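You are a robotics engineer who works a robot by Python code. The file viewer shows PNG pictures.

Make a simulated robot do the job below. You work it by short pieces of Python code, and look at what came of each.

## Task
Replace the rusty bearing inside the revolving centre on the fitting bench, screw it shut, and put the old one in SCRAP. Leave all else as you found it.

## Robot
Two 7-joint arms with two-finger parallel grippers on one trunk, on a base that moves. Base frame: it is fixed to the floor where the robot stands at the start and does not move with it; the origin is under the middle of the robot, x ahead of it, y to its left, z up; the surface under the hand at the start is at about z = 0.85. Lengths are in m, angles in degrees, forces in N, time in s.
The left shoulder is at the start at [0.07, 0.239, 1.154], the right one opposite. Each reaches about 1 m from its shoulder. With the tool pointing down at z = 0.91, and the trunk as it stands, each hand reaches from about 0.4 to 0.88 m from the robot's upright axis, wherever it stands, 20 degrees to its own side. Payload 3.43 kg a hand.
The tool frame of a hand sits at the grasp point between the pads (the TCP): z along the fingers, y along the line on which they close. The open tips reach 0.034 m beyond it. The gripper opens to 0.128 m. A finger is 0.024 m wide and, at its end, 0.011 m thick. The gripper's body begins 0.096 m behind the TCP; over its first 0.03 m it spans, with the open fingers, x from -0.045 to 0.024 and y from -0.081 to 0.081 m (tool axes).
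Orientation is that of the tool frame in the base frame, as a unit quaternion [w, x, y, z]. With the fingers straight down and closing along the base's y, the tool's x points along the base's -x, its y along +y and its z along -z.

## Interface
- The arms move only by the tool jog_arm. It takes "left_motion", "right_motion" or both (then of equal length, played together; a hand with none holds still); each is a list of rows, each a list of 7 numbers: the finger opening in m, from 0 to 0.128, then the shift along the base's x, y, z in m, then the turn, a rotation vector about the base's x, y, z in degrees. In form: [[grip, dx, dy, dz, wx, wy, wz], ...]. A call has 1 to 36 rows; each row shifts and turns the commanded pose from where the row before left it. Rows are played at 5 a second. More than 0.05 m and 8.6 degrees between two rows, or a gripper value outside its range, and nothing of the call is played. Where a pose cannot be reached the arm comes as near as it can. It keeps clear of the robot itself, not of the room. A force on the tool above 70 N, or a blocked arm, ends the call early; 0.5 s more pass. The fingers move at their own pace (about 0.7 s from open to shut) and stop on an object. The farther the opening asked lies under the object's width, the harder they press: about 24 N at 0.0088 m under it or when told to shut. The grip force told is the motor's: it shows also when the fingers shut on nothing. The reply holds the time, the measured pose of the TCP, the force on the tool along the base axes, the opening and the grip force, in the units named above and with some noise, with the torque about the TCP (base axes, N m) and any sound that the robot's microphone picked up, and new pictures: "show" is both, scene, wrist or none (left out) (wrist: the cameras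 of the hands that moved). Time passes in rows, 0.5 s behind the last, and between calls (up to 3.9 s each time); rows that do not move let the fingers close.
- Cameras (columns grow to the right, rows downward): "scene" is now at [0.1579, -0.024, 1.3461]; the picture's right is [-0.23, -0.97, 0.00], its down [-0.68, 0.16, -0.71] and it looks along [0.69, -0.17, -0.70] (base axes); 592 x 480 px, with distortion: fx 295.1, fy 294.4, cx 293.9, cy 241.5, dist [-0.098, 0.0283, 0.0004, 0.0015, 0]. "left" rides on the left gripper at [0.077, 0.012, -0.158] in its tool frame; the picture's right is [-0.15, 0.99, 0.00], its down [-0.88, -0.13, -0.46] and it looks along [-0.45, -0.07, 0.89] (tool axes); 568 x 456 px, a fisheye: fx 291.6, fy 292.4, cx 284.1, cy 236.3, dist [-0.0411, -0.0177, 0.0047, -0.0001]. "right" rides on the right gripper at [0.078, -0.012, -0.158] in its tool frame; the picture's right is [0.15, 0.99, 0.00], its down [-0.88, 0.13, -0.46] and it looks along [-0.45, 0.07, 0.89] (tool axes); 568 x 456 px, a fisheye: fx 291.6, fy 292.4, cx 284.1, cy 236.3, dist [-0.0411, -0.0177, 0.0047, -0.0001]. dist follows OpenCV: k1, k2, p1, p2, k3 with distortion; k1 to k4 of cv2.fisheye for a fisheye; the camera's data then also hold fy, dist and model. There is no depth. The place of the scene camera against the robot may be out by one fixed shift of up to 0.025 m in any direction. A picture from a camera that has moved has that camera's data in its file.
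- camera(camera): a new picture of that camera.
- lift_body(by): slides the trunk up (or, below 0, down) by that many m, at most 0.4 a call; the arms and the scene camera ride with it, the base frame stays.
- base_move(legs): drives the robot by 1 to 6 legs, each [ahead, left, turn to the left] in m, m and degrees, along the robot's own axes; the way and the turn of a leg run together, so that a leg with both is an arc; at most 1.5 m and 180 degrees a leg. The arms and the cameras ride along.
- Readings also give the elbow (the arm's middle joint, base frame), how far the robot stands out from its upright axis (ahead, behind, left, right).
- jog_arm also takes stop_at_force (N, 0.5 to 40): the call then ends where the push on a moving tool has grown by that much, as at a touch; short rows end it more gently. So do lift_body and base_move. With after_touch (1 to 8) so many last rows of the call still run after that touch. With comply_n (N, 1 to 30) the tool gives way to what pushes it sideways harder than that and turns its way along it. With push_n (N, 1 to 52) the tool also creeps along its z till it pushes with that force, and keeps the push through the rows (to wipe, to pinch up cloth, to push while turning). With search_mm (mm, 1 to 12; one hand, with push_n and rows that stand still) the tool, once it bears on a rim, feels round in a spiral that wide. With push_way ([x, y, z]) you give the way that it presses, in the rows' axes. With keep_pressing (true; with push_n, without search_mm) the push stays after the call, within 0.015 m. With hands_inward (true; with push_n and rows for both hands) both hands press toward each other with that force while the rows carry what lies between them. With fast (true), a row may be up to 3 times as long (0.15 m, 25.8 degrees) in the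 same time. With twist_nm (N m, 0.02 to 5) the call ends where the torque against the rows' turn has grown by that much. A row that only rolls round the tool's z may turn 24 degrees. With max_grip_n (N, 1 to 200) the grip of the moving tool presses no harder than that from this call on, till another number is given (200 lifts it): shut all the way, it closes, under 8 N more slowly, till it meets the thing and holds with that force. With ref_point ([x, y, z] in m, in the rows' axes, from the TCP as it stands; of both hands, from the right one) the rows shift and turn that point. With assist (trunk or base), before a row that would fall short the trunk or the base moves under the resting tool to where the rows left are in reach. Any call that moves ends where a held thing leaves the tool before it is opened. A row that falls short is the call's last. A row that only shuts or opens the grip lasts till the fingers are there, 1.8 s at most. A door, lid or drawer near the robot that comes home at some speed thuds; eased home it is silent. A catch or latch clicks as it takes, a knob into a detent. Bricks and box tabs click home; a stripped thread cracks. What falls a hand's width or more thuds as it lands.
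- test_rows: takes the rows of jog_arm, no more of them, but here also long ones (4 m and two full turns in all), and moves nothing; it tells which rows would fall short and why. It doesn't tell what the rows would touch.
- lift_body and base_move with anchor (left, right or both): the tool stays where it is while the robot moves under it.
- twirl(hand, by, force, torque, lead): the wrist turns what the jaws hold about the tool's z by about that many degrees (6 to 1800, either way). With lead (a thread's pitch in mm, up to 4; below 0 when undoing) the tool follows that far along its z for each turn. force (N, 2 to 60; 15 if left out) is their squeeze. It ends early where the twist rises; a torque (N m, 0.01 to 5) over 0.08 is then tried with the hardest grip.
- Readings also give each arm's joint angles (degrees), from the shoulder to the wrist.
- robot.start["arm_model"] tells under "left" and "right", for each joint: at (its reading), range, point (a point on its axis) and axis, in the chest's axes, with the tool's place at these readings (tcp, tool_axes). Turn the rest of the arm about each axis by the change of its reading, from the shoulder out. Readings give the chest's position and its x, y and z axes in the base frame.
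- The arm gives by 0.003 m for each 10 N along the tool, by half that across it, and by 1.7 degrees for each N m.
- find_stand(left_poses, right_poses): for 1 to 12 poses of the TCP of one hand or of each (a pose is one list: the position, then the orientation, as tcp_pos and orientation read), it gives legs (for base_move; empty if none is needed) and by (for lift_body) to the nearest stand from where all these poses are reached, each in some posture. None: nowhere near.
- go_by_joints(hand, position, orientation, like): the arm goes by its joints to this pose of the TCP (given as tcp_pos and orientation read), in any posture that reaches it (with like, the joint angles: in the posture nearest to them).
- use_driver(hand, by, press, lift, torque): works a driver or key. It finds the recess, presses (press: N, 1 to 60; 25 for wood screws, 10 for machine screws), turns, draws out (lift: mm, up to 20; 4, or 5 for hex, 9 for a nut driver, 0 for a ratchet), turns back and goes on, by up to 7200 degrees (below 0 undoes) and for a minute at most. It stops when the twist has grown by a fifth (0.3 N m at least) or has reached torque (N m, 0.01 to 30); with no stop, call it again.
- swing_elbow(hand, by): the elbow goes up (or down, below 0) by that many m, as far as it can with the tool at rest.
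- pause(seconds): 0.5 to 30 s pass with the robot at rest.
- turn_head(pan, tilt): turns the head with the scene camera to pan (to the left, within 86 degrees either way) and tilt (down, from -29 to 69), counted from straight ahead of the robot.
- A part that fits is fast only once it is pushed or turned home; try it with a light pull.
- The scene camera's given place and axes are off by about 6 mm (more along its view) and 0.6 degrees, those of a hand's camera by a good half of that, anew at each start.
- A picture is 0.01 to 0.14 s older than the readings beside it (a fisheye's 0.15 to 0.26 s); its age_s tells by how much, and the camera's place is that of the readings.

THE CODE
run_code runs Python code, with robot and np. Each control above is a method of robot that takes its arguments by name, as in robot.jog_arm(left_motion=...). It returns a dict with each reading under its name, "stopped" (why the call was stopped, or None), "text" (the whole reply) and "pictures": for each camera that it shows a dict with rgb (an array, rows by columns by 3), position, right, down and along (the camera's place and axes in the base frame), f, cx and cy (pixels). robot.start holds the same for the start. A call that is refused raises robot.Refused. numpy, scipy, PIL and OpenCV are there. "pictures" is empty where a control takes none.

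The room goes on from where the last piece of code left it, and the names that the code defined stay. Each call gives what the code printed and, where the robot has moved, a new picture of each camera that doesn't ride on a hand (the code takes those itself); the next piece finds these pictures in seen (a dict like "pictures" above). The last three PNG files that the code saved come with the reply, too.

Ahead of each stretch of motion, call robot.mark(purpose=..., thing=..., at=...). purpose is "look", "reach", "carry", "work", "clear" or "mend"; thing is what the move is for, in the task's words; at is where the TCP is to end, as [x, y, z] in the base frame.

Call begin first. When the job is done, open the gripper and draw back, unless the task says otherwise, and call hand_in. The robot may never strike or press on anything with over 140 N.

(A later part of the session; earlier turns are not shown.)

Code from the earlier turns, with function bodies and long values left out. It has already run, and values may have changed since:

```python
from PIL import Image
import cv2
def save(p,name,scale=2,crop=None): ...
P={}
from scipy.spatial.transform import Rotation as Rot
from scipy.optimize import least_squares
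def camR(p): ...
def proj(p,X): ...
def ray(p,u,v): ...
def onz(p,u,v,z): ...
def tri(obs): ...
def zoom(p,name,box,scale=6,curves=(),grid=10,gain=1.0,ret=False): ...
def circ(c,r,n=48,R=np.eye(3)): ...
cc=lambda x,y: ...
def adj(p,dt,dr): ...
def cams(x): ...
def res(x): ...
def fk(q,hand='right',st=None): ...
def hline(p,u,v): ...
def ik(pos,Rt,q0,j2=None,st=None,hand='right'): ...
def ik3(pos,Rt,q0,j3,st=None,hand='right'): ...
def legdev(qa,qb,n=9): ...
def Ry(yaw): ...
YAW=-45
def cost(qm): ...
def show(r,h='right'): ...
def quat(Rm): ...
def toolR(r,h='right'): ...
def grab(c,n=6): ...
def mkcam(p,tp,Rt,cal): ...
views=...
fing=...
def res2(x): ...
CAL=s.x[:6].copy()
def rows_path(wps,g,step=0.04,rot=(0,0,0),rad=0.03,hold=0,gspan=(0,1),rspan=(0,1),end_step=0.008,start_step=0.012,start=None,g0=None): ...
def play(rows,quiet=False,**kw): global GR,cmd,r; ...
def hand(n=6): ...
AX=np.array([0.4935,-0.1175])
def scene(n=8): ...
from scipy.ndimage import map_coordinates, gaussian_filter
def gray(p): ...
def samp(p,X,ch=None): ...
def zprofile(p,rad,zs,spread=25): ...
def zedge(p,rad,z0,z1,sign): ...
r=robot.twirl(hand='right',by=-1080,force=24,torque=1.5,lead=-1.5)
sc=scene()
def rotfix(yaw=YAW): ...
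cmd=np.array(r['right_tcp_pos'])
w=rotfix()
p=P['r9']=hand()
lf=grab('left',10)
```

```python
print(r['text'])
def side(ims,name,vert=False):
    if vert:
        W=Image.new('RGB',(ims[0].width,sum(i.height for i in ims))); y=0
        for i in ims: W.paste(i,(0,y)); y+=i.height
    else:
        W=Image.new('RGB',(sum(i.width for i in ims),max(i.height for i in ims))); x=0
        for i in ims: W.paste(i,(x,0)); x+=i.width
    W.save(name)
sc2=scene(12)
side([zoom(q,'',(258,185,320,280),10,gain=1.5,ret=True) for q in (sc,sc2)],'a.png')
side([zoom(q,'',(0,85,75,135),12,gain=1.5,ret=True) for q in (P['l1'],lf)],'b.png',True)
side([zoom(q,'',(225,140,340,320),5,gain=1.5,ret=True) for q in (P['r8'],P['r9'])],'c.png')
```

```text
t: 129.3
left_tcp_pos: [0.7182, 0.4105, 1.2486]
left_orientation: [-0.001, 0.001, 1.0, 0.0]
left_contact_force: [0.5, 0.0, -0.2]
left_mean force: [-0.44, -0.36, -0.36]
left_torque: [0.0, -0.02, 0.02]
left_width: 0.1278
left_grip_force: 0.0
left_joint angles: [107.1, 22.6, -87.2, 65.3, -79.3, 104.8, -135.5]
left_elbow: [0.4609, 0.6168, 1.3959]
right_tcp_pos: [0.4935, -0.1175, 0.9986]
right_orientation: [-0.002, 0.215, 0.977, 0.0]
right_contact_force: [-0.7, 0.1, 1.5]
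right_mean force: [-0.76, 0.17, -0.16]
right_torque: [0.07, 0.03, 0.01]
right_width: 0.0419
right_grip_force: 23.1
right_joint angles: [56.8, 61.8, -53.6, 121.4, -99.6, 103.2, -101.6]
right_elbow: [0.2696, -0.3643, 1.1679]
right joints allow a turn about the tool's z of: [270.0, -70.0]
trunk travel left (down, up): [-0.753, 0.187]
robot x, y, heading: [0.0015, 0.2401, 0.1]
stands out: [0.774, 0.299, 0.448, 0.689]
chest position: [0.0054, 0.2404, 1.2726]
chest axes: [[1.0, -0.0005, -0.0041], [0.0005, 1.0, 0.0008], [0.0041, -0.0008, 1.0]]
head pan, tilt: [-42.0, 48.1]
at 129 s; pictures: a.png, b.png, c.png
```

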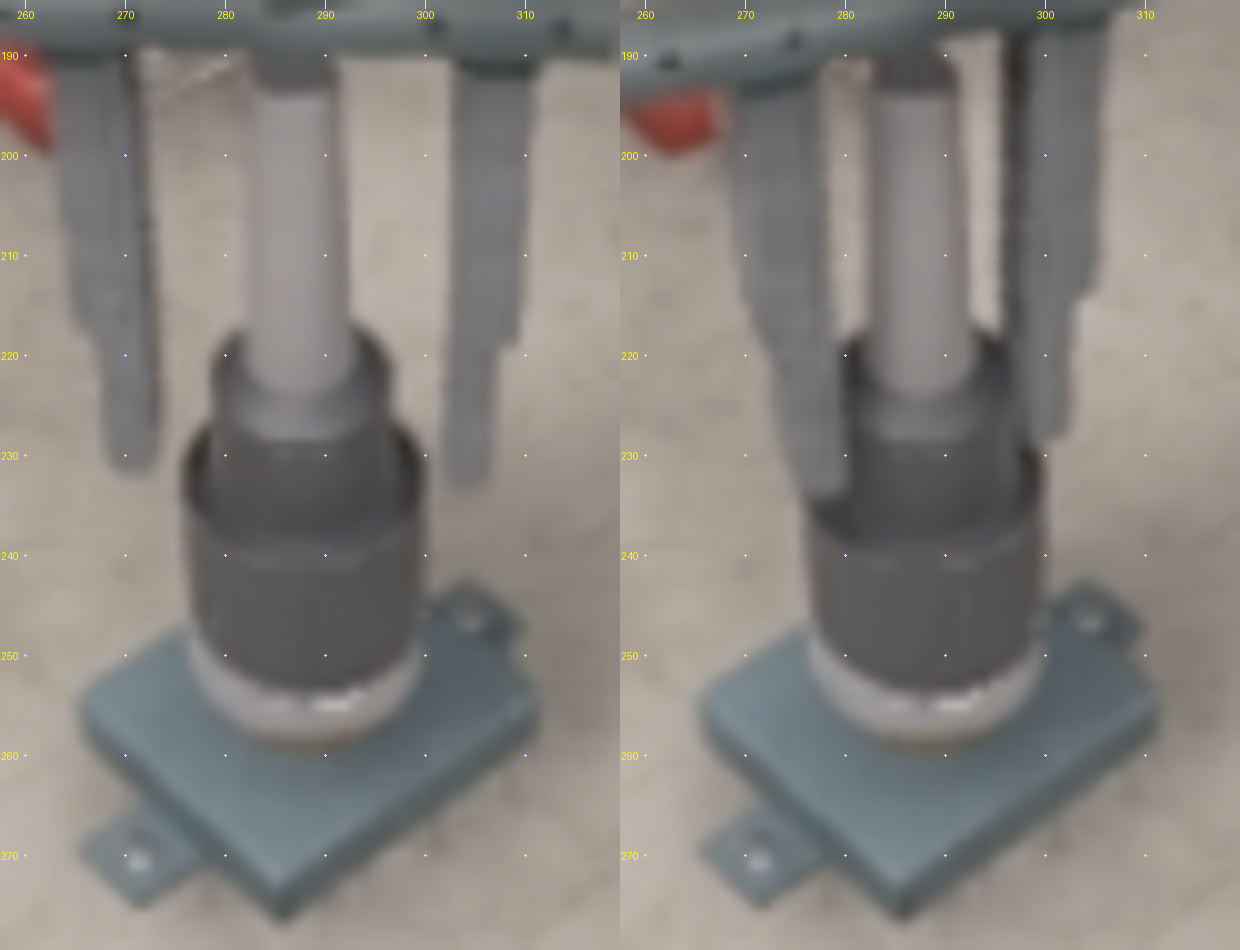

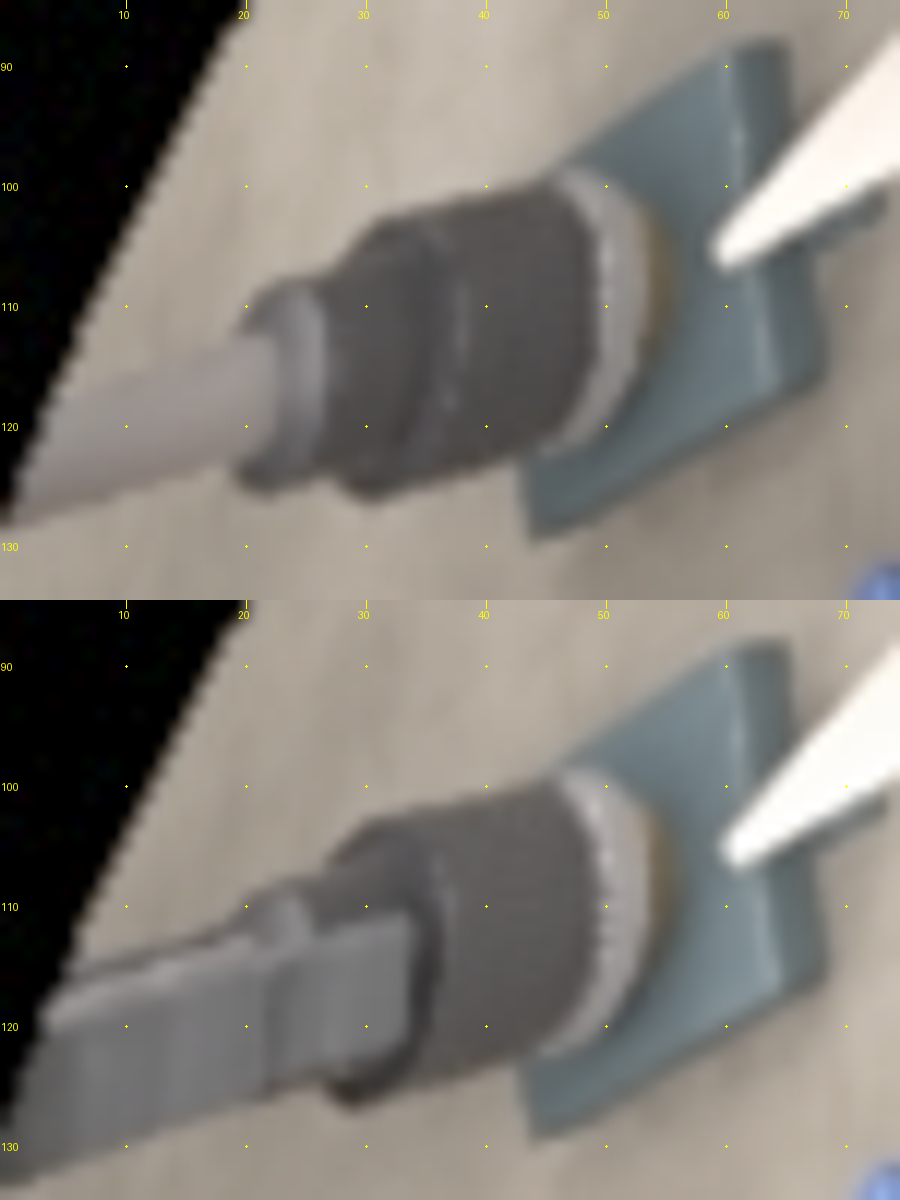

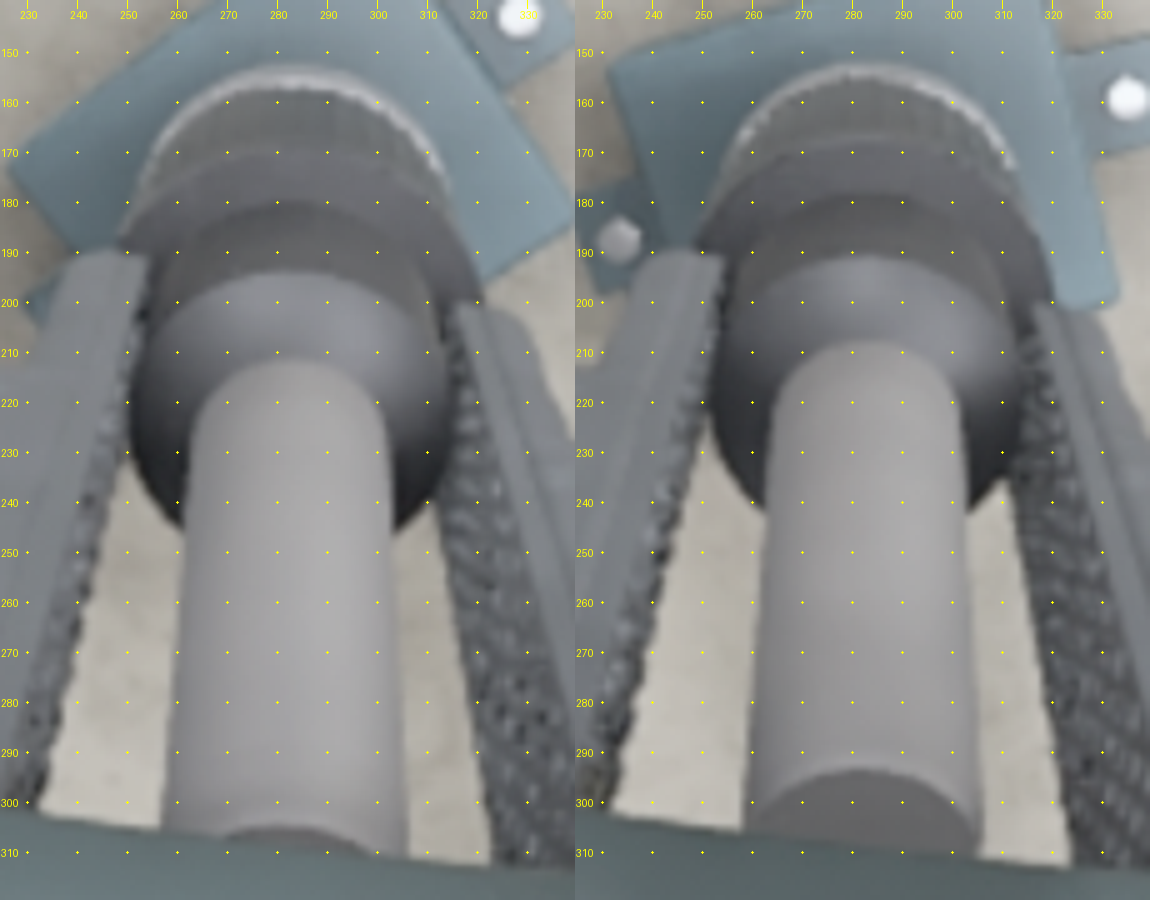

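```python
def topedge(p):
    g=gray(p)[:,278:287].mean(1); gz=gaussian_filter(np.interp(np.arange(0,456,0.1),np.arange(456),g),6); d=np.gradient(gz)
    f=lambda a,b,s: round((a*10+np.argmax(s*d[a*10:b*10]))/10,1)
    return dict(flange=f(140,160,1),bottom=f(145,165,-1),neck=f(184,200,1),shank=f(200,220,1),top=f(265,307,-1))
print(topedge(P['r8']),topedge(P['r9']))
Z=[0,0,0,0,0,0,0]
play([[0,0,0,0.0015,0,0,0]]*2+[Z]*4)
p=P['r10']=hand(); print(topedge(p))
side([zoom(q,'',(225,140,340,320),5,gain=1.5,ret=True) for q in (P['r9'],P['r10'])],'c.png')
```

```text
{'flange': np.float64(154.3), 'bottom': np.float64(157.3), 'neck': np.float64(194.2), 'shank': np.float64(211.9), 'top': np.float64(304.8)} {'flange': np.float64(152.3), 'bottom': np.float64(155.0), 'neck': np.float64(191.0), 'shank': np.float64(208.0), 'top': np.float64(293.3)}
t 130.6 stop None | pos [0.4933, -0.1171, 0.9986] yaw,ry,rx [-24.82   0.22   0.05] F [0.7, 0.3, -6.0] T [-0.04, -0.04, -0.02] w 0.0421 g 24.3 
   q [56.9, 61.8, -53.6, 121.7, -99.6, 103.3, -101.3] elb [0.2727, -0.3619, 1.1661]
    {'left_mean force': [0.09, -0.27, -0.05], 'right_mean force': [0.58, -0.85, -5.02], "right joints allow a turn about the tool's z of": [270.0, -70.0]}
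   cmd [ 0.4937 -0.1178  1.0008]
{'flange': np.float64(152.2), 'bottom': np.float64(154.7), 'neck': np.float64(190.8), 'shank': np.float64(207.9), 'top': np.float64(293.2)}
at 131 s; pictures: scene, c.png
```

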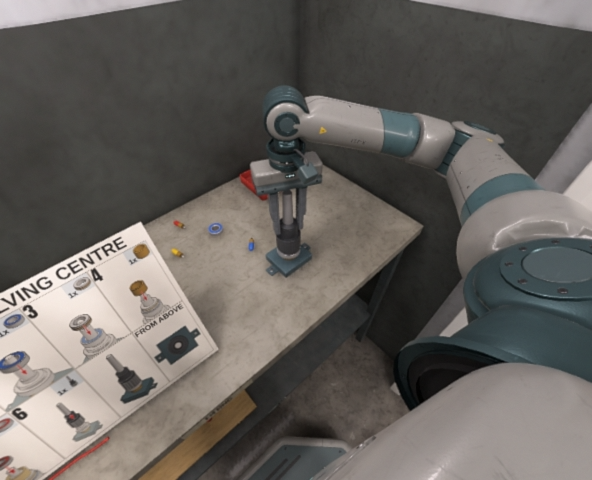

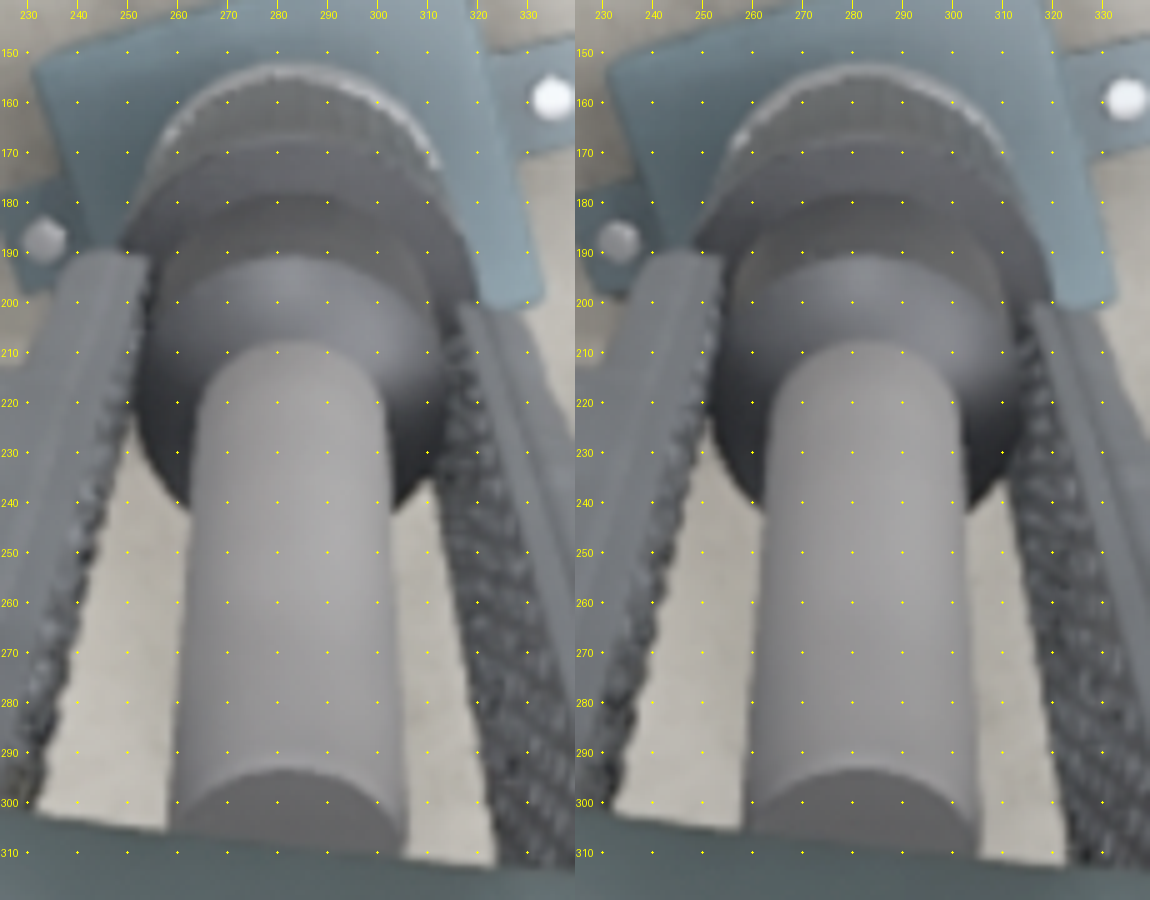

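```python
play([[0,0,0,0.002,0,0,0]]*2+[Z]*4)
p=P['r11']=hand(); print(topedge(p))
side([zoom(q,'',(225,140,340,320),5,gain=1.5,ret=True) for q in (P['r10'],P['r11'])],'c.png')
```

```text
t 131.9 stop None | pos [0.4946, -0.1166, 1.0028] yaw,ry,rx [-24.82   0.22   0.05] F [-0.6, 0.1, -8.0] T [0.0, -0.02, 0.01] w 0.0421 g 23.8 
   q [57.2, 61.7, -53.4, 121.8, -99.2, 103.7, -101.1] elb [0.269, -0.3615, 1.1664]
    {'left_mean force': [0.0, -0.01, 0.07], 'right_mean force': [-0.29, -0.07, -7.75], "right joints allow a turn about the tool's z of": [270.0, -70.0]}
   cmd [ 0.4937 -0.1178  1.0048]
{'flange': np.float64(152.3), 'bottom': np.float64(155.5), 'neck': np.float64(190.8), 'shank': np.float64(207.9), 'top': np.float64(293.2)}
at 132 s; pictures: scene, c.png
```

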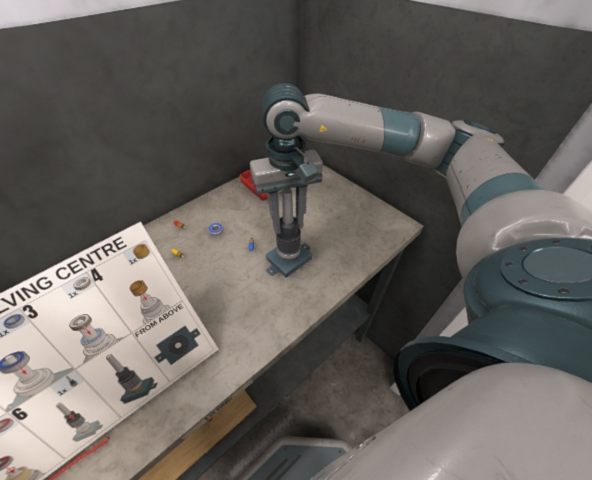

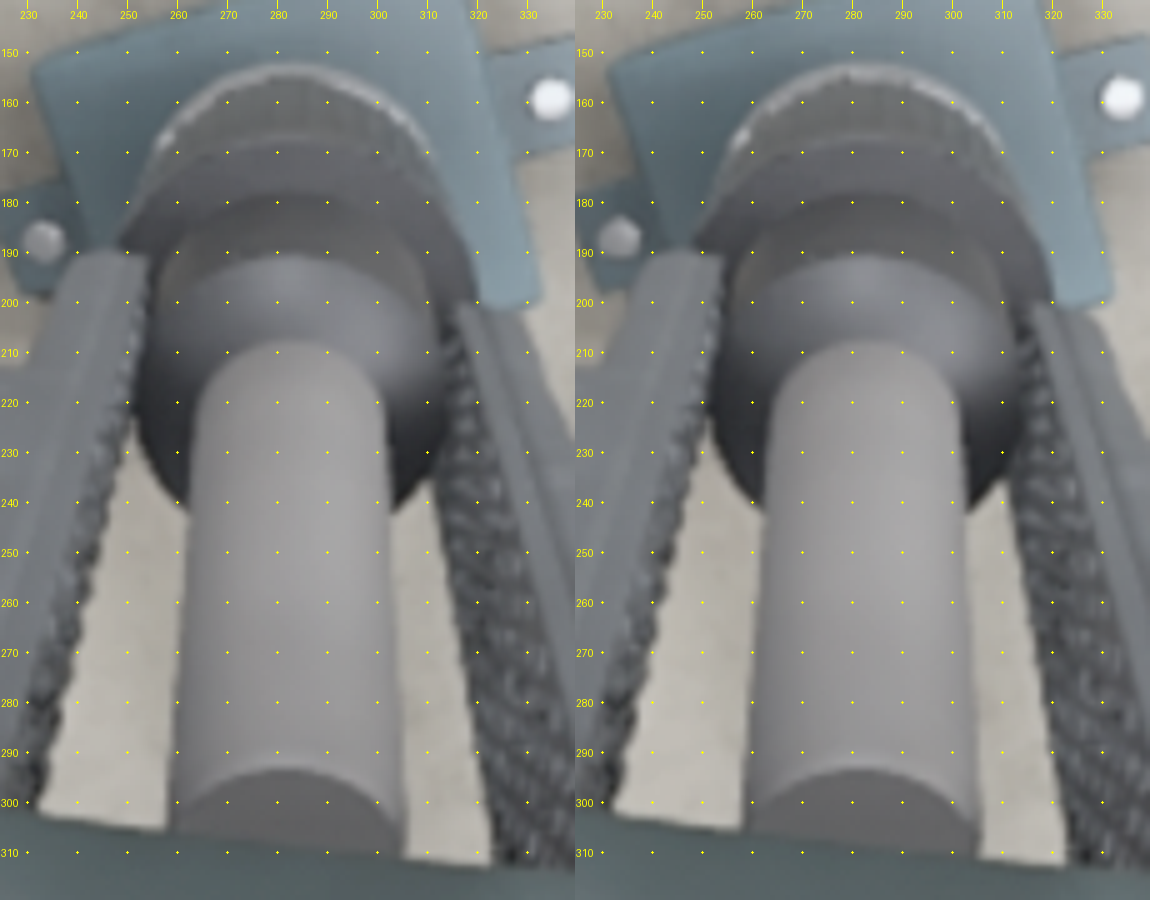

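```python
HP=np.array([0.50,0.025])
robot.mark(purpose="carry", thing="housing of the revolving centre", at=[*HP,0.943])
rows=rows_path([cmd+[0,0,0.095]],0.0,step=0.012,start_step=0.003,end_step=0.006,hold=2)
play(rows)
p=P['r12']=hand(); print(topedge(p))
sc=scene(12); zoom(sc,'a.png',(250,170,330,280),9,gain=1.5)
lf=grab('left',10); zoom(lf,'b.png',(0,85,75,135),12,gain=1.5)
zoom(p,'c.png',(205,100,360,320),4,gain=1.5)
```

```text
t 134.7 stop None | pos [0.4935, -0.1169, 1.1003] yaw,ry,rx [-24.82   0.22   0.05] F [-0.4, -0.9, -7.5] T [0.03, -0.01, 0.01] w 0.0421 g 24.1 
   q [81.1, 63.9, -66.5, 121.1, -85.3, 105.3, -98.2] elb [0.2848, -0.3696, 1.2499]
    {'left_mean force': [0.2, 0.19, 0.3], 'right_mean force': [-0.19, 0.1, -8.05], "right joints allow a turn about the tool's z of": [270.0, -70.0]}
   cmd [ 0.4937 -0.1178  1.0998]
{'flange': np.float64(153.0), 'bottom': np.float64(156.3), 'neck': np.float64(190.7), 'shank': np.float64(207.9), 'top': np.float64(293.2)}
at 135 s; pictures: scene, a.png, b.png, c.png
```

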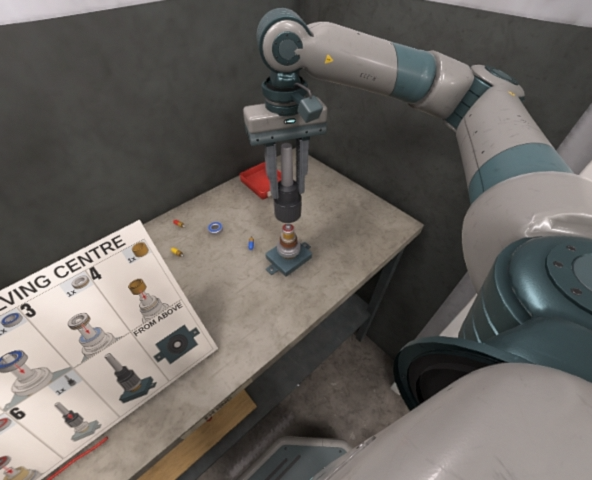

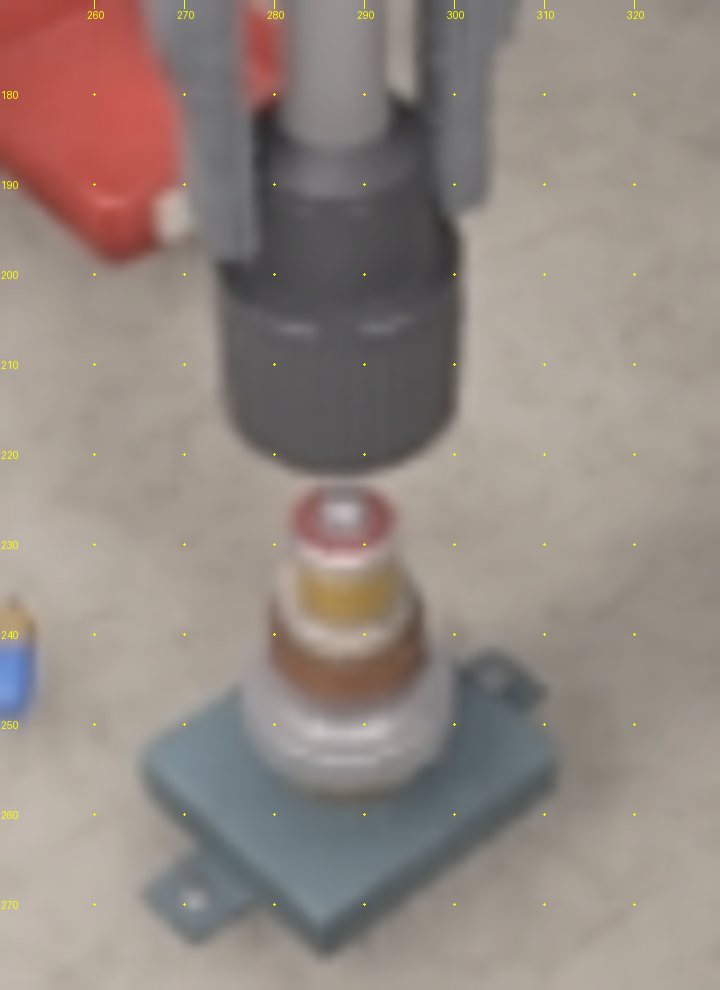

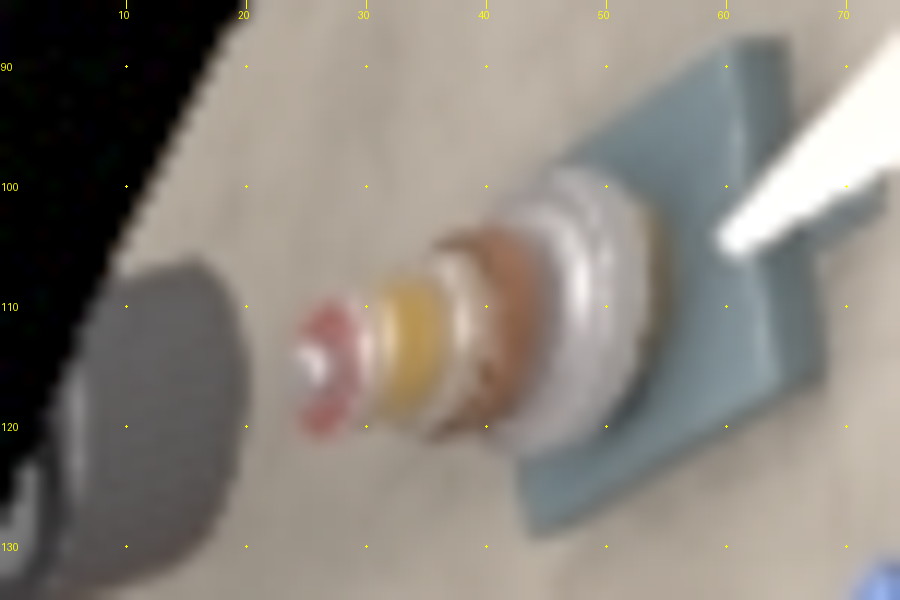

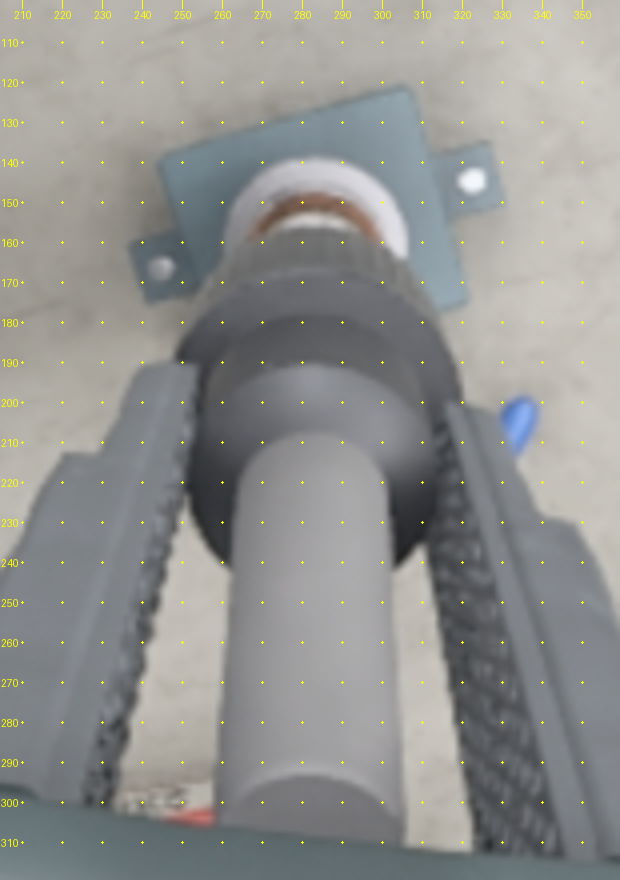

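```python
HOUS_REF=dict(img=P['r9'],edges=topedge(P['r9']),z=0.9986)
HP=np.array([0.495,0.02])
rows=rows_path([[*HP,cmd[2]],[*HP,0.956]],0.0,step=0.035,rot=(0,0,-20),rad=0.05,rspan=(0,0.7),end_step=0.007,hold=1)
print(robot.test_rows(right_motion=rows)['text'])
play(rows)
play([[0,0,0,-0.003,0,0,0]]*7,stop_at_force=6)
p=P['r13']=hand(); print(topedge(p)); save(p,'a.png')
```

```text
every row is in reach
t 137.2 stop None | pos [0.4942, 0.0196, 0.9552] yaw,ry,rx [-44.67   0.17   0.19] F [-0.3, -0.2, -7.3] T [0.04, 0.02, -0.01] w 0.0421 g 23.9 
   q [72.5, 48.2, -80.5, 123.7, -101.8, 93.2, -61.2] elb [0.3668, -0.293, 1.1813]
    {"right joints allow a turn about the tool's z of": [240.0, -110.0]}
   cmd [0.495 0.02  0.956]
t 139.2 stop stopped in row 7 (right hand): the force on the tool changed by as much as was asked; the commanded pose now lies on the row's line, as far along as the tool got | pos [0.496, 0.0192, 0.9415] yaw,ry,rx [-44.56   0.11   0.04] F [0.4, -0.2, -5.7] T [0.0, -0.01, 0.03] w 0.0421 g 23.5 
   q [71.3, 48.0, -81.0, 122.9, -103.3, 92.4, -61.7] elb [0.3653, -0.2923, 1.1741]
    {"right joints allow a turn about the tool's z of": [240.0, -110.0], 'stopped in row 7 (right hand)': "the force on the tool changed by as much as was asked; the commanded pose now lies on the row's line, as far along as the tool got"}
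   cmd [0.496  0.0192 0.9415]
{'flange': np.float64(144.0), 'bottom': np.float64(156.0), 'neck': np.float64(191.2), 'shank': np.float64(208.0), 'top': np.float64(293.6)}
at 139 s; pictures: scene, a.png
```

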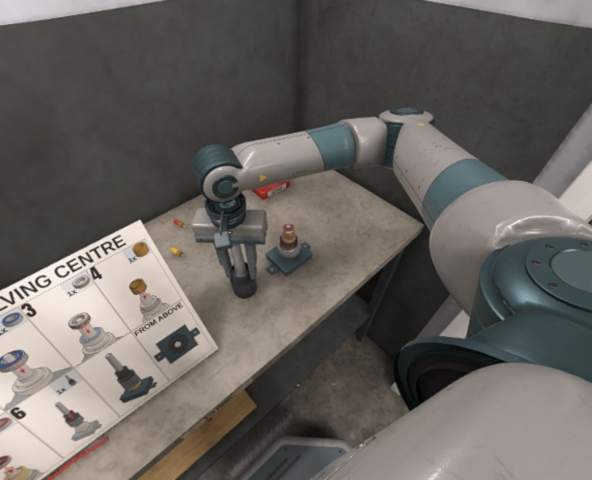

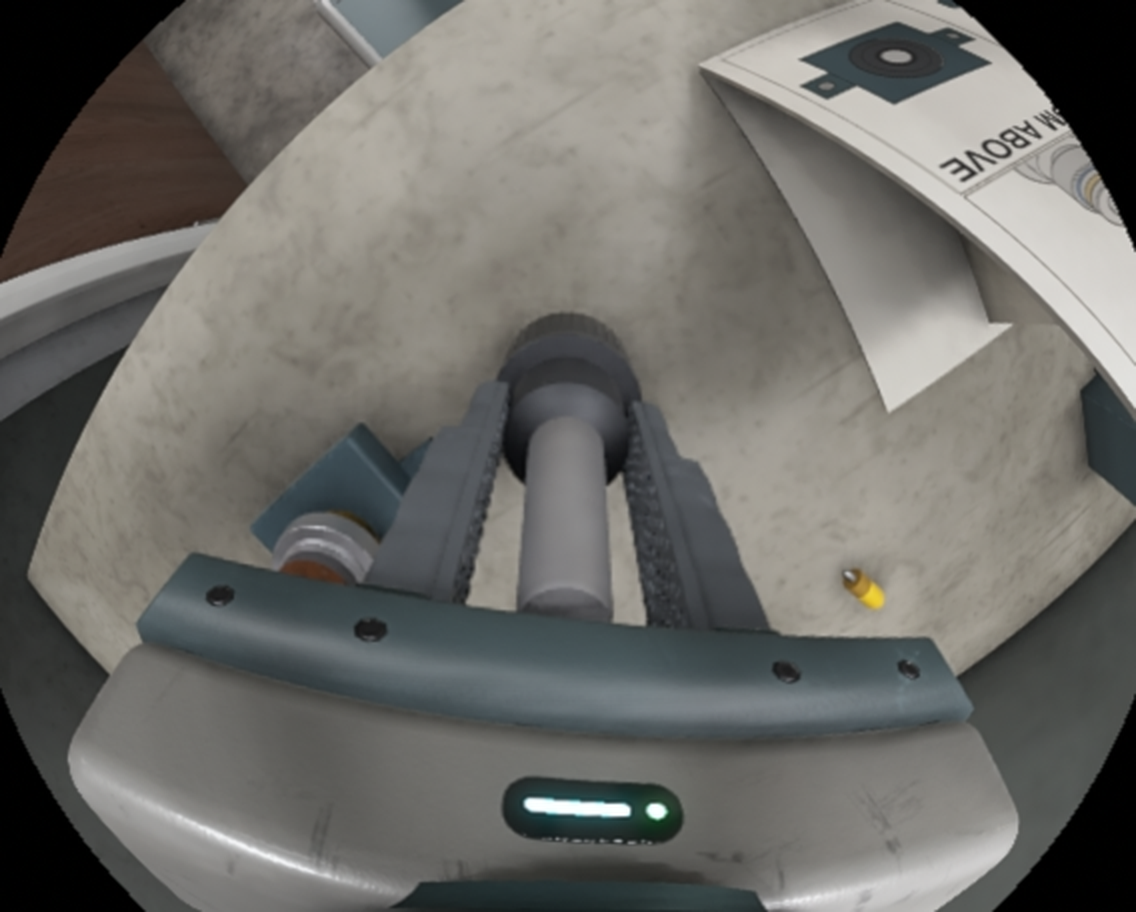

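```python
HOUS_SET=dict(tp=np.array(r['right_tcp_pos']),img=P['r13'])
sc=scene(16); lf=grab('left',16)
def shift_to(q,X,uv):
    d1=ray(q,*uv); d0=np.array(X)-q['position']; d0/=np.linalg.norm(d0)
    return adj(q,np.zeros(3),np.cross(d1,d0))
stack=[(0.887,0.028),(0.897,0.028),(0.905,0.024),(0.908,0.021),(0.920,0.021),(0.930,0.0175),(0.956,0.013),(0.964,0.013),(0.97,0.005)]
cv=[circ([*AX,z],rr) for z,rr in stack]
print(proj(sc,[0.4935,-0.061,0.8549]),proj(sc,[0.4933,-0.1744,0.8549]))
side([zoom(sc,'',(260,215,316,278),11,c,gain=1.3,ret=True) for c in ([],cv)],'a.png')
side([zoom(lf,'',(15,85,75,135),11,c,gain=1.3,ret=True) for c in ([],cv)],'b.png')
q=P['r3']; c=onz(q,430.4,273.2,0.860); print(c)
side([zoom(q,'',(410,252,452,294),14,[circ(c,0.021),circ(c,0.01),circ(c-[0,0,0.012],0.021)],ret=True),zoom(P['r13'],'',(120,240,200,300),9,cv,gain=1.4,ret=True)],'c.png')
print(tri([(q,430.4,273.2),(mkcam(*views[1],CAL),329.2,191.3),(mkcam(*views[2],CAL),393.4,219.6)]))
```

```text
[[270.3117 267.8288]] [[303.5235 244.311 ]]
[ 0.7035 -0.0328  0.86  ]
(array([ 0.7061, -0.0316,  0.8573]), [array([ 0.5, -0.3]), array([-0.2, -0.1]), array([-0.1,  0.2])])
at 139 s; pictures: a.png, b.png, c.png
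```

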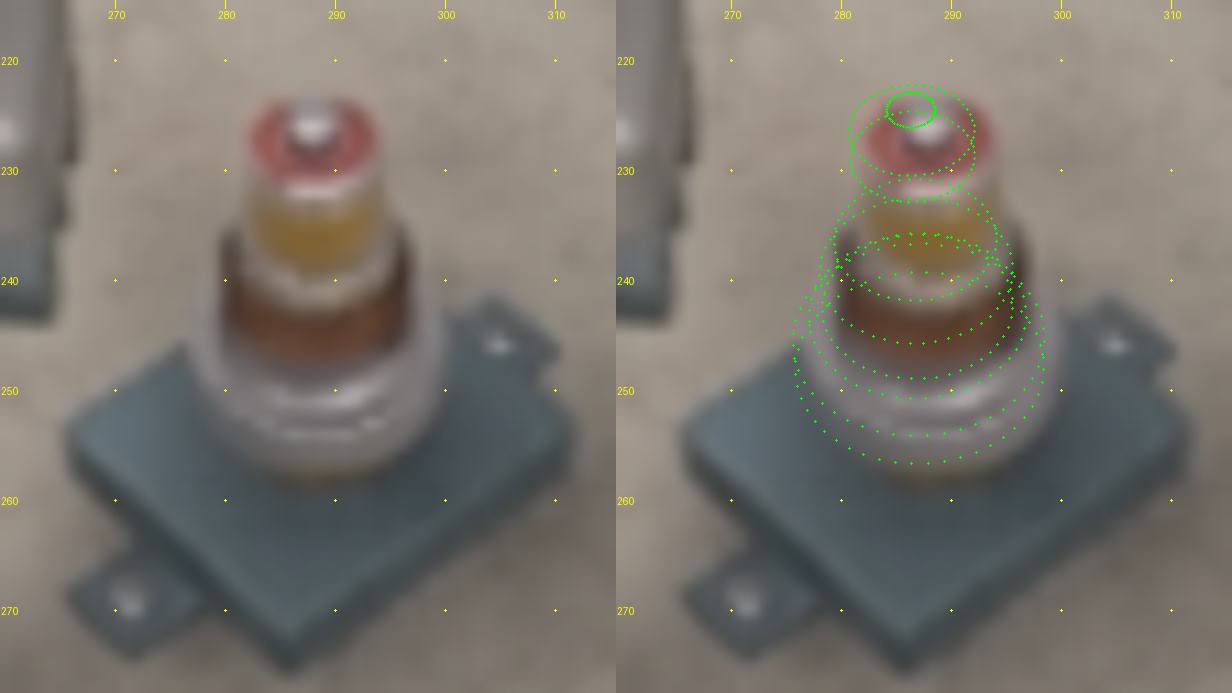

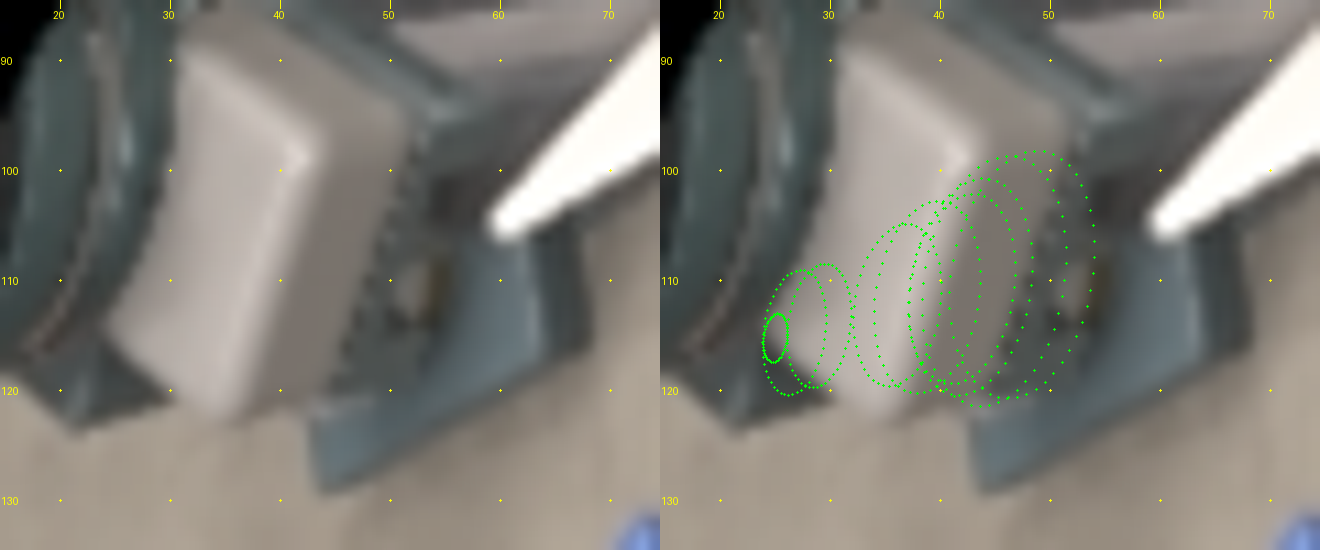

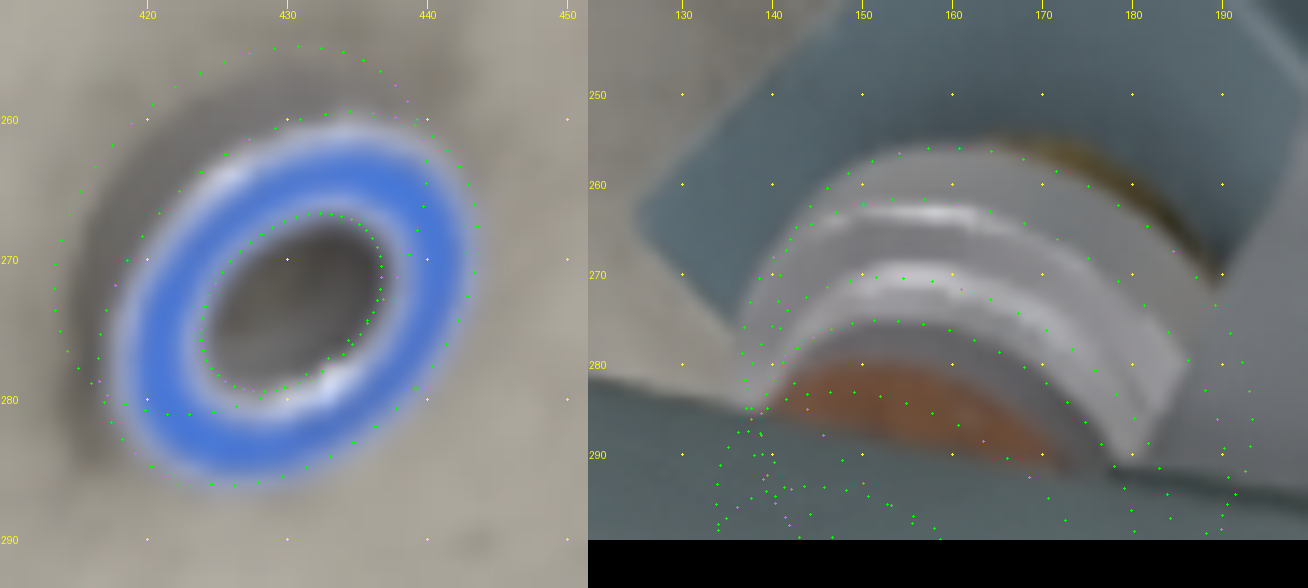

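```python
robot.mark(purpose="clear", thing="housing of the revolving centre", at=[*HP,1.07])
play([[0.056,0,0,-0.0012,0,0,0],[0.056,0,0,0,0,0,0],[0.056,0,0,0,0,0,0]])
p=P['r14']=hand(); print(topedge(p))
robot.mark(purpose="reach", thing="small red bearing", at=[*AX,0.991])
rows=rows_path([[cmd[0],cmd[1],1.085],[*AX,1.085],[*AX,1.012]],0.056,step=0.04,rot=rotfix(),rad=[0.03,0.06],end_step=0.007,hold=3)
print(robot.test_rows(right_motion=rows)['text'])
play(rows)
p=P['r15']=hand()
stack=[(0.887,0.028),(0.897,0.028),(0.905,0.024),(0.914,0.021),(0.926,0.021),(0.936,0.0175),(0.936,0.013),(0.956,0.013),(0.964,0.013),(0.968,0.005)]
cv=[circ([*AX,z],rr) for z,rr in stack]
side([zoom(p,'',(245,140,322,225),8,c,gain=1.2,ret=True) for c in ([],cv)],'a.png')
save(p,'b.png')
```

```text
t 139.8 stop None | pos [0.4952, 0.0213, 0.9422] yaw,ry,rx [-44.67   0.17   0.19] F [-0.1, -0.9, 0.0] T [0.01, -0.01, 0.0] w 0.0559 g 0.1 
   q [71.1, 47.9, -81.0, 122.8, -103.4, 92.3, -61.7] elb [0.363, -0.2939, 1.1721]
    {'left_mean force': [-0.2, 0.38, -0.24], 'right_mean force': [0.31, 0.33, 0.27], "right joints allow a turn about the tool's z of": [240.0, -110.0]}
   cmd [0.496  0.0192 0.9403]
{'flange': np.float64(144.3), 'bottom': np.float64(157.0), 'neck': np.float64(192.6), 'shank': np.float64(209.5), 'top': np.float64(295.7)}
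every row is in reach
t 142.9 stop None | pos [0.4946, -0.1166, 1.0123] yaw,ry,rx [-45.03   0.09  -0.21] F [0.4, 0.4, 0.5] T [0.03, 0.01, -0.02] w 0.0559 g 0.1 
   q [76.7, 65.2, -75.8, 122.0, -93.8, 94.8, -79.0] elb [0.2739, -0.3709, 1.2282]
    {'left_mean force': [-0.12, -0.05, -0.22], 'right_mean force': [0.0, -0.04, 0.08], "right joints allow a turn about the tool's z of": [250.0, -90.0]}
   cmd [ 0.4935 -0.1175  1.012 ]
at 143 s; pictures: scene, a.png, b.png
```

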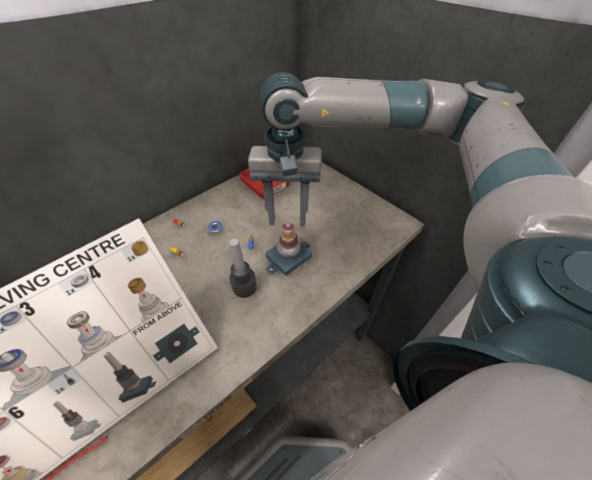

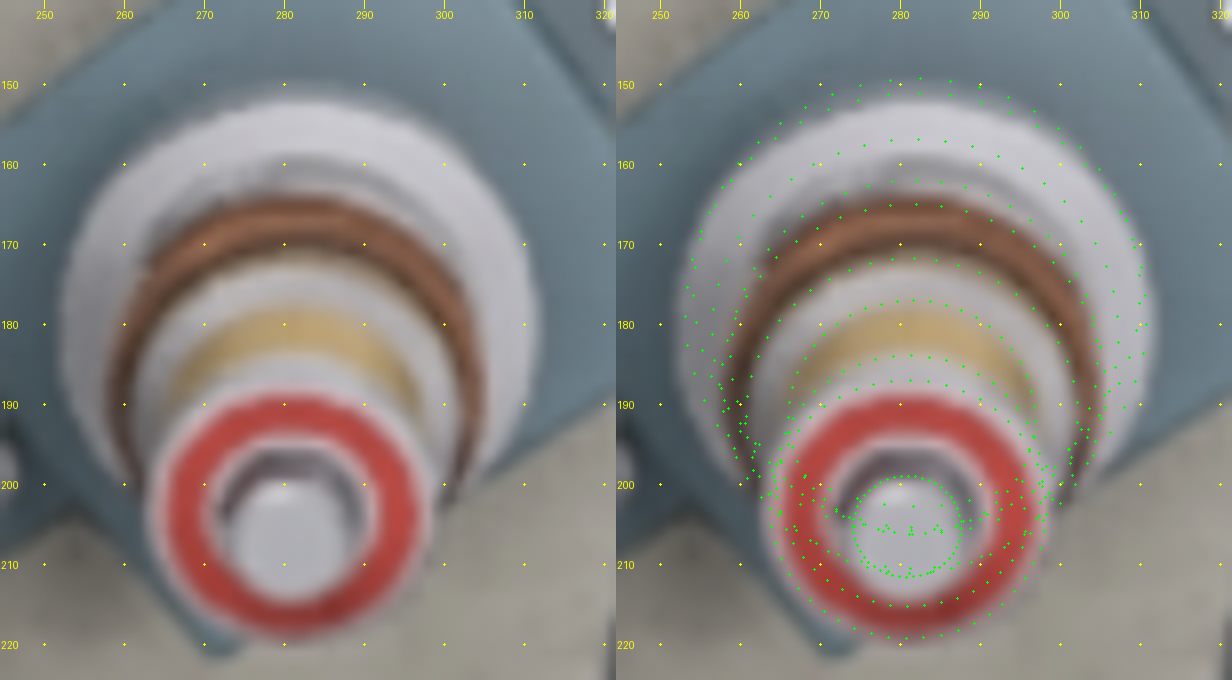

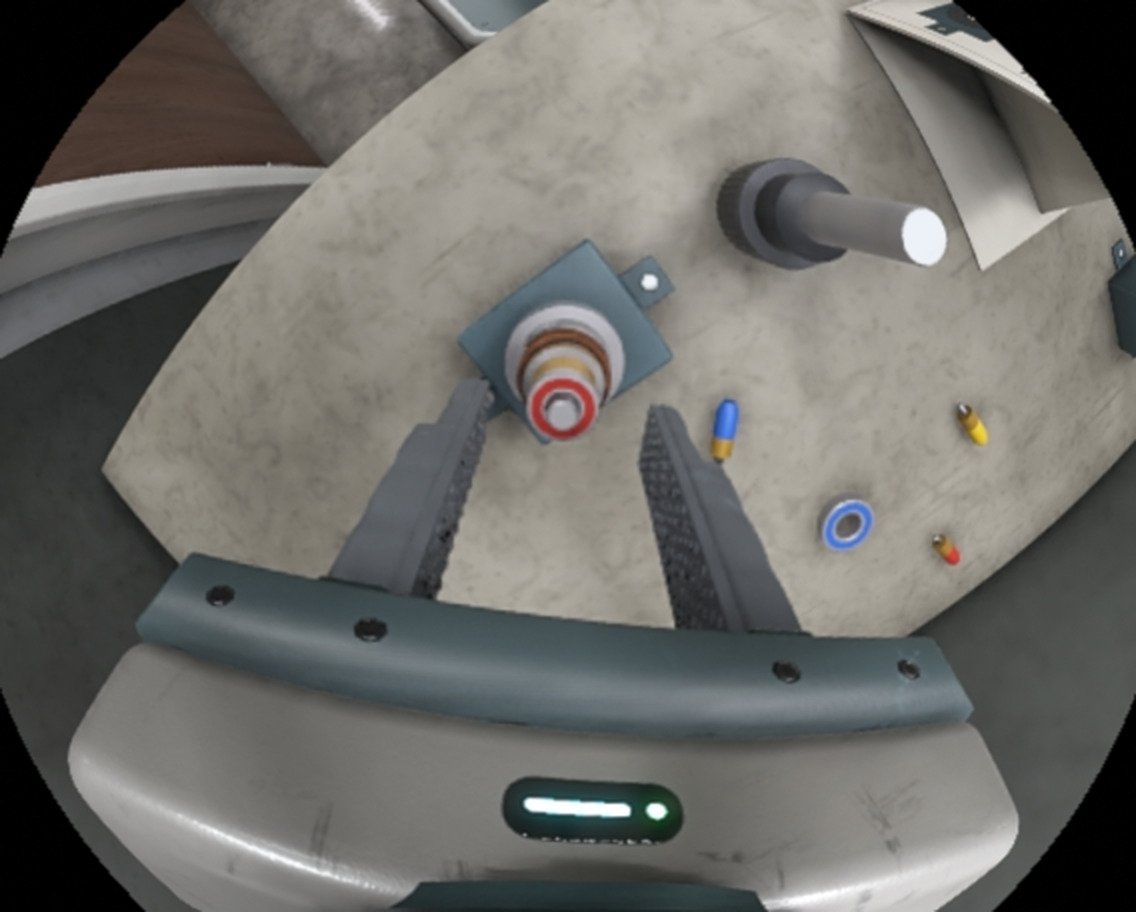

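```python
ZT=0.848
GX0,GY0,RES=0.33,-0.46,0.001
gx=GX0+RES*np.arange(520); gy=GY0+RES*np.arange(600)
GXX,GYY=np.meshgrid(gx,gy)
def rectify(p,zt=None):
    zt=ZT if zt is None else zt
    X=np.stack([GXX.ravel(),GYY.ravel(),np.full(GXX.size,zt)],1)
    uv=proj(p,X).reshape(*GXX.shape,2).astype(np.float32)
    rgb=p['rgb'].astype(np.float32); g=rgb.mean(2)
    sm=cv2.GaussianBlur(rgb,(0,0),1.0); gs=sm.mean(2)+1
    rb=(sm[...,0]-sm[...,2])/gs; rg=(sm[...,0]-sm[...,1])/gs
    m=((rb>0.035)&(rb<0.28)&(rg>-0.02)&(rg<0.12)&(gs>45)).astype(np.uint8)
    lg=np.log(g+5); gm=np.hypot(*np.gradient(cv2.GaussianBlur(lg,(0,0),1.0)))
    m[gm>0.045]=0; m[312:]=0
    m=cv2.erode(m,np.ones((7,7),np.uint8))
    I=cv2.remap(lg,uv[...,0],uv[...,1],cv2.INTER_CUBIC); M=cv2.remap(m,uv[...,0],uv[...,1],cv2.INTER_NEAREST).astype(np.float32)
    ang=np.hypot(uv[...,0]-p['cx'],uv[...,1]-p['cy']); M[ang>270]=0
    b=lambda A,s:cv2.GaussianBlur(A,(0,0),s)
    H=(b(I*M,1.2)/(b(M,1.2)+1e-3)-b(I*M,5)/(b(M,5)+1e-3))*M
    return H.astype(np.float32),M
def matches(pa,pb,zt=None,w=16,sr=7):
    zt=ZT if zt is None else zt
    A,MA=rectify(pa,zt); B,MB=rectify(pb,zt); out=[]
    for i in range(w+sr,A.shape[0]-w-sr,18):
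        for j in range(w+sr,A.shape[1]-w-sr,18):
            if MA[i-w:i+w,j-w:j+w].mean()<0.93 or MB[i-w:i+w,j-w:j+w].mean()<0.93: continue
            c=cv2.matchTemplate(B[i-w-sr:i+w+sr,j-w-sr:j+w+sr],A[i-w:i+w,j-w:j+w],cv2.TM_CCOEFF_NORMED)
            a,b=np.unravel_index(c.argmax(),c.shape)
            if c[a,b]<0.7 or not(0<a<2*sr and 0<b<2*sr): continue
            g=np.array([c[a,b+1]-c[a,b-1],c[a+1,b]-c[a-1,b]])/2
            hxy=(c[a+1,b+1]+c[a-1,b-1]-c[a+1,b-1]-c[a-1,b+1])/4
            Hs=np.array([[c[a,b+1]+c[a,b-1]-2*c[a,b],hxy],[hxy,c[a+1,b]+c[a-1,b]-2*c[a,b]]])
            d=-np.linalg.solve(Hs,g)
            if np.abs(d).max()>1.2: continue
            Xa=np.array([gx[j],gy[i],zt]); Xb=Xa+RES*np.array([b-sr+d[0],a-sr+d[1],0])
            out.append((Xa,proj(pa,Xa)[0],proj(pb,Xb)[0]))
    return [np.array(t) for t in zip(*out)] if out else None
def repose(p,d,cal=None):
    tp=p['tp']+d[:3]; Rt=Rot.from_rotvec(d[3:6]).as_matrix()@p['Rt']
    q=mkcam(p,tp,Rt,CAL if cal is None else cal); q['tp']=tp; q['Rt']=Rt; return q
def rays(p,uv):
    K=np.array([[p['f'],0,p['cx']],[0,p['fy'],p['cy']],[0,0,1.]])
    n=cv2.fisheye.undistortPoints(np.array(uv,float).reshape(-1,1,2),K,np.array(p['dist'],float))[:,0]
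    return np.c_[n,np.ones(len(n))]@camR(p).T
def onzs(p,uv,z):
    d=rays(p,uv); return p['position']+d*((z-p['position'][2])/d[:,2])[:,None]
for k,v in (('r1',views[1]),('r2',views[2])):
    q=mkcam(*v,CAL); q['tp']=v[1]; q['Rt']=v[2]; P[k+'c']=q
keys=['r15','r1c','r2c','r3','r4','r8','r9','r11','r12','r13','r14']
pairs=[(0,i) for i in range(1,len(keys))]+[(2,1),(2,8),(3,10)]
MT={pr:matches(P[keys[pr[0]]],P[keys[pr[1]]]) for pr in pairs}
print({k:(len(v[0]) if v else 0) for k,v in MT.items()})
def res3(x):
    cal=x[:6]; zt=x[6]; D=x[7:].reshape(-1,6); cs=[repose(P[k],d,cal) for k,d in zip(keys,D)]; out=[]
    for (a,b),m in MT.items():
        if m: out.append(((proj(cs[b],onzs(cs[a],m[1],zt))-m[2])/0.25).ravel())
    out.append((D[:,:3]/0.0005).ravel()); out.append((D[:,3:]/0.002).ravel())
    ct=mkcam(p,np.zeros(3),np.eye(3),cal)
    for Xf,uv in fing: out.append((proj(ct,Xf)[0]-uv)/0.5)
    out+= [cal[:3]/0.003,cal[3:]/0.006]
    return np.concatenate(out)
s=least_squares(res3,np.r_[CAL,ZT,np.zeros(6*len(keys))],x_scale=0.001,loss='soft_l1')
print(s.cost,len(s.fun),np.median(np.abs(s.fun))*0.25); print(CAL,s.x[:7]); print(np.round(s.x[7:].reshape(-1,6)*1000,2))
```

```text
{(0, 1): 267, (0, 2): 237, (0, 3): 261, (0, 4): 265, (0, 5): 260, (0, 6): 241, (0, 7): 248, (0, 8): 255, (0, 9): 147, (0, 10): 141, (2, 1): 429, (2, 8): 330, (3, 10): 153}
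349.3998715516092 6548 0.04371367683756944
[-0.001   0.0016  0.0012  0.0018  0.0031 -0.0026] [-0.0005  0.0018  0.0016  0.002   0.0005 -0.0025  0.847 ]
[[-0.55  0.9  -0.25  0.28 -0.28 -1.44]
 [-1.69  0.54  0.22 -3.01 -3.47 -0.56]
 [ 0.25  0.81  0.77  3.18  0.91 -2.52]
 [-0.48  0.2   1.08  0.4  -0.88  0.71]
 [ 0.12  0.22  0.81  0.66 -1.12  2.11]
 [ 0.71 -1.14 -0.05  0.81 -0.53  0.68]
 [ 0.24 -0.26 -0.22 -0.97 -0.6   1.5 ]
 [-1.24 -0.45 -1.02 -0.72  0.64  0.17]
 [ 0.22 -0.37 -0.39 -0.72  0.3  -0.25]
 [ 0.13  0.16  0.12  1.37  1.13 -0.83]
 [ 0.55 -0.95 -0.59 -0.53  0.08  0.83]]
at 143 s; pictures: none, as the robot has not moved
```

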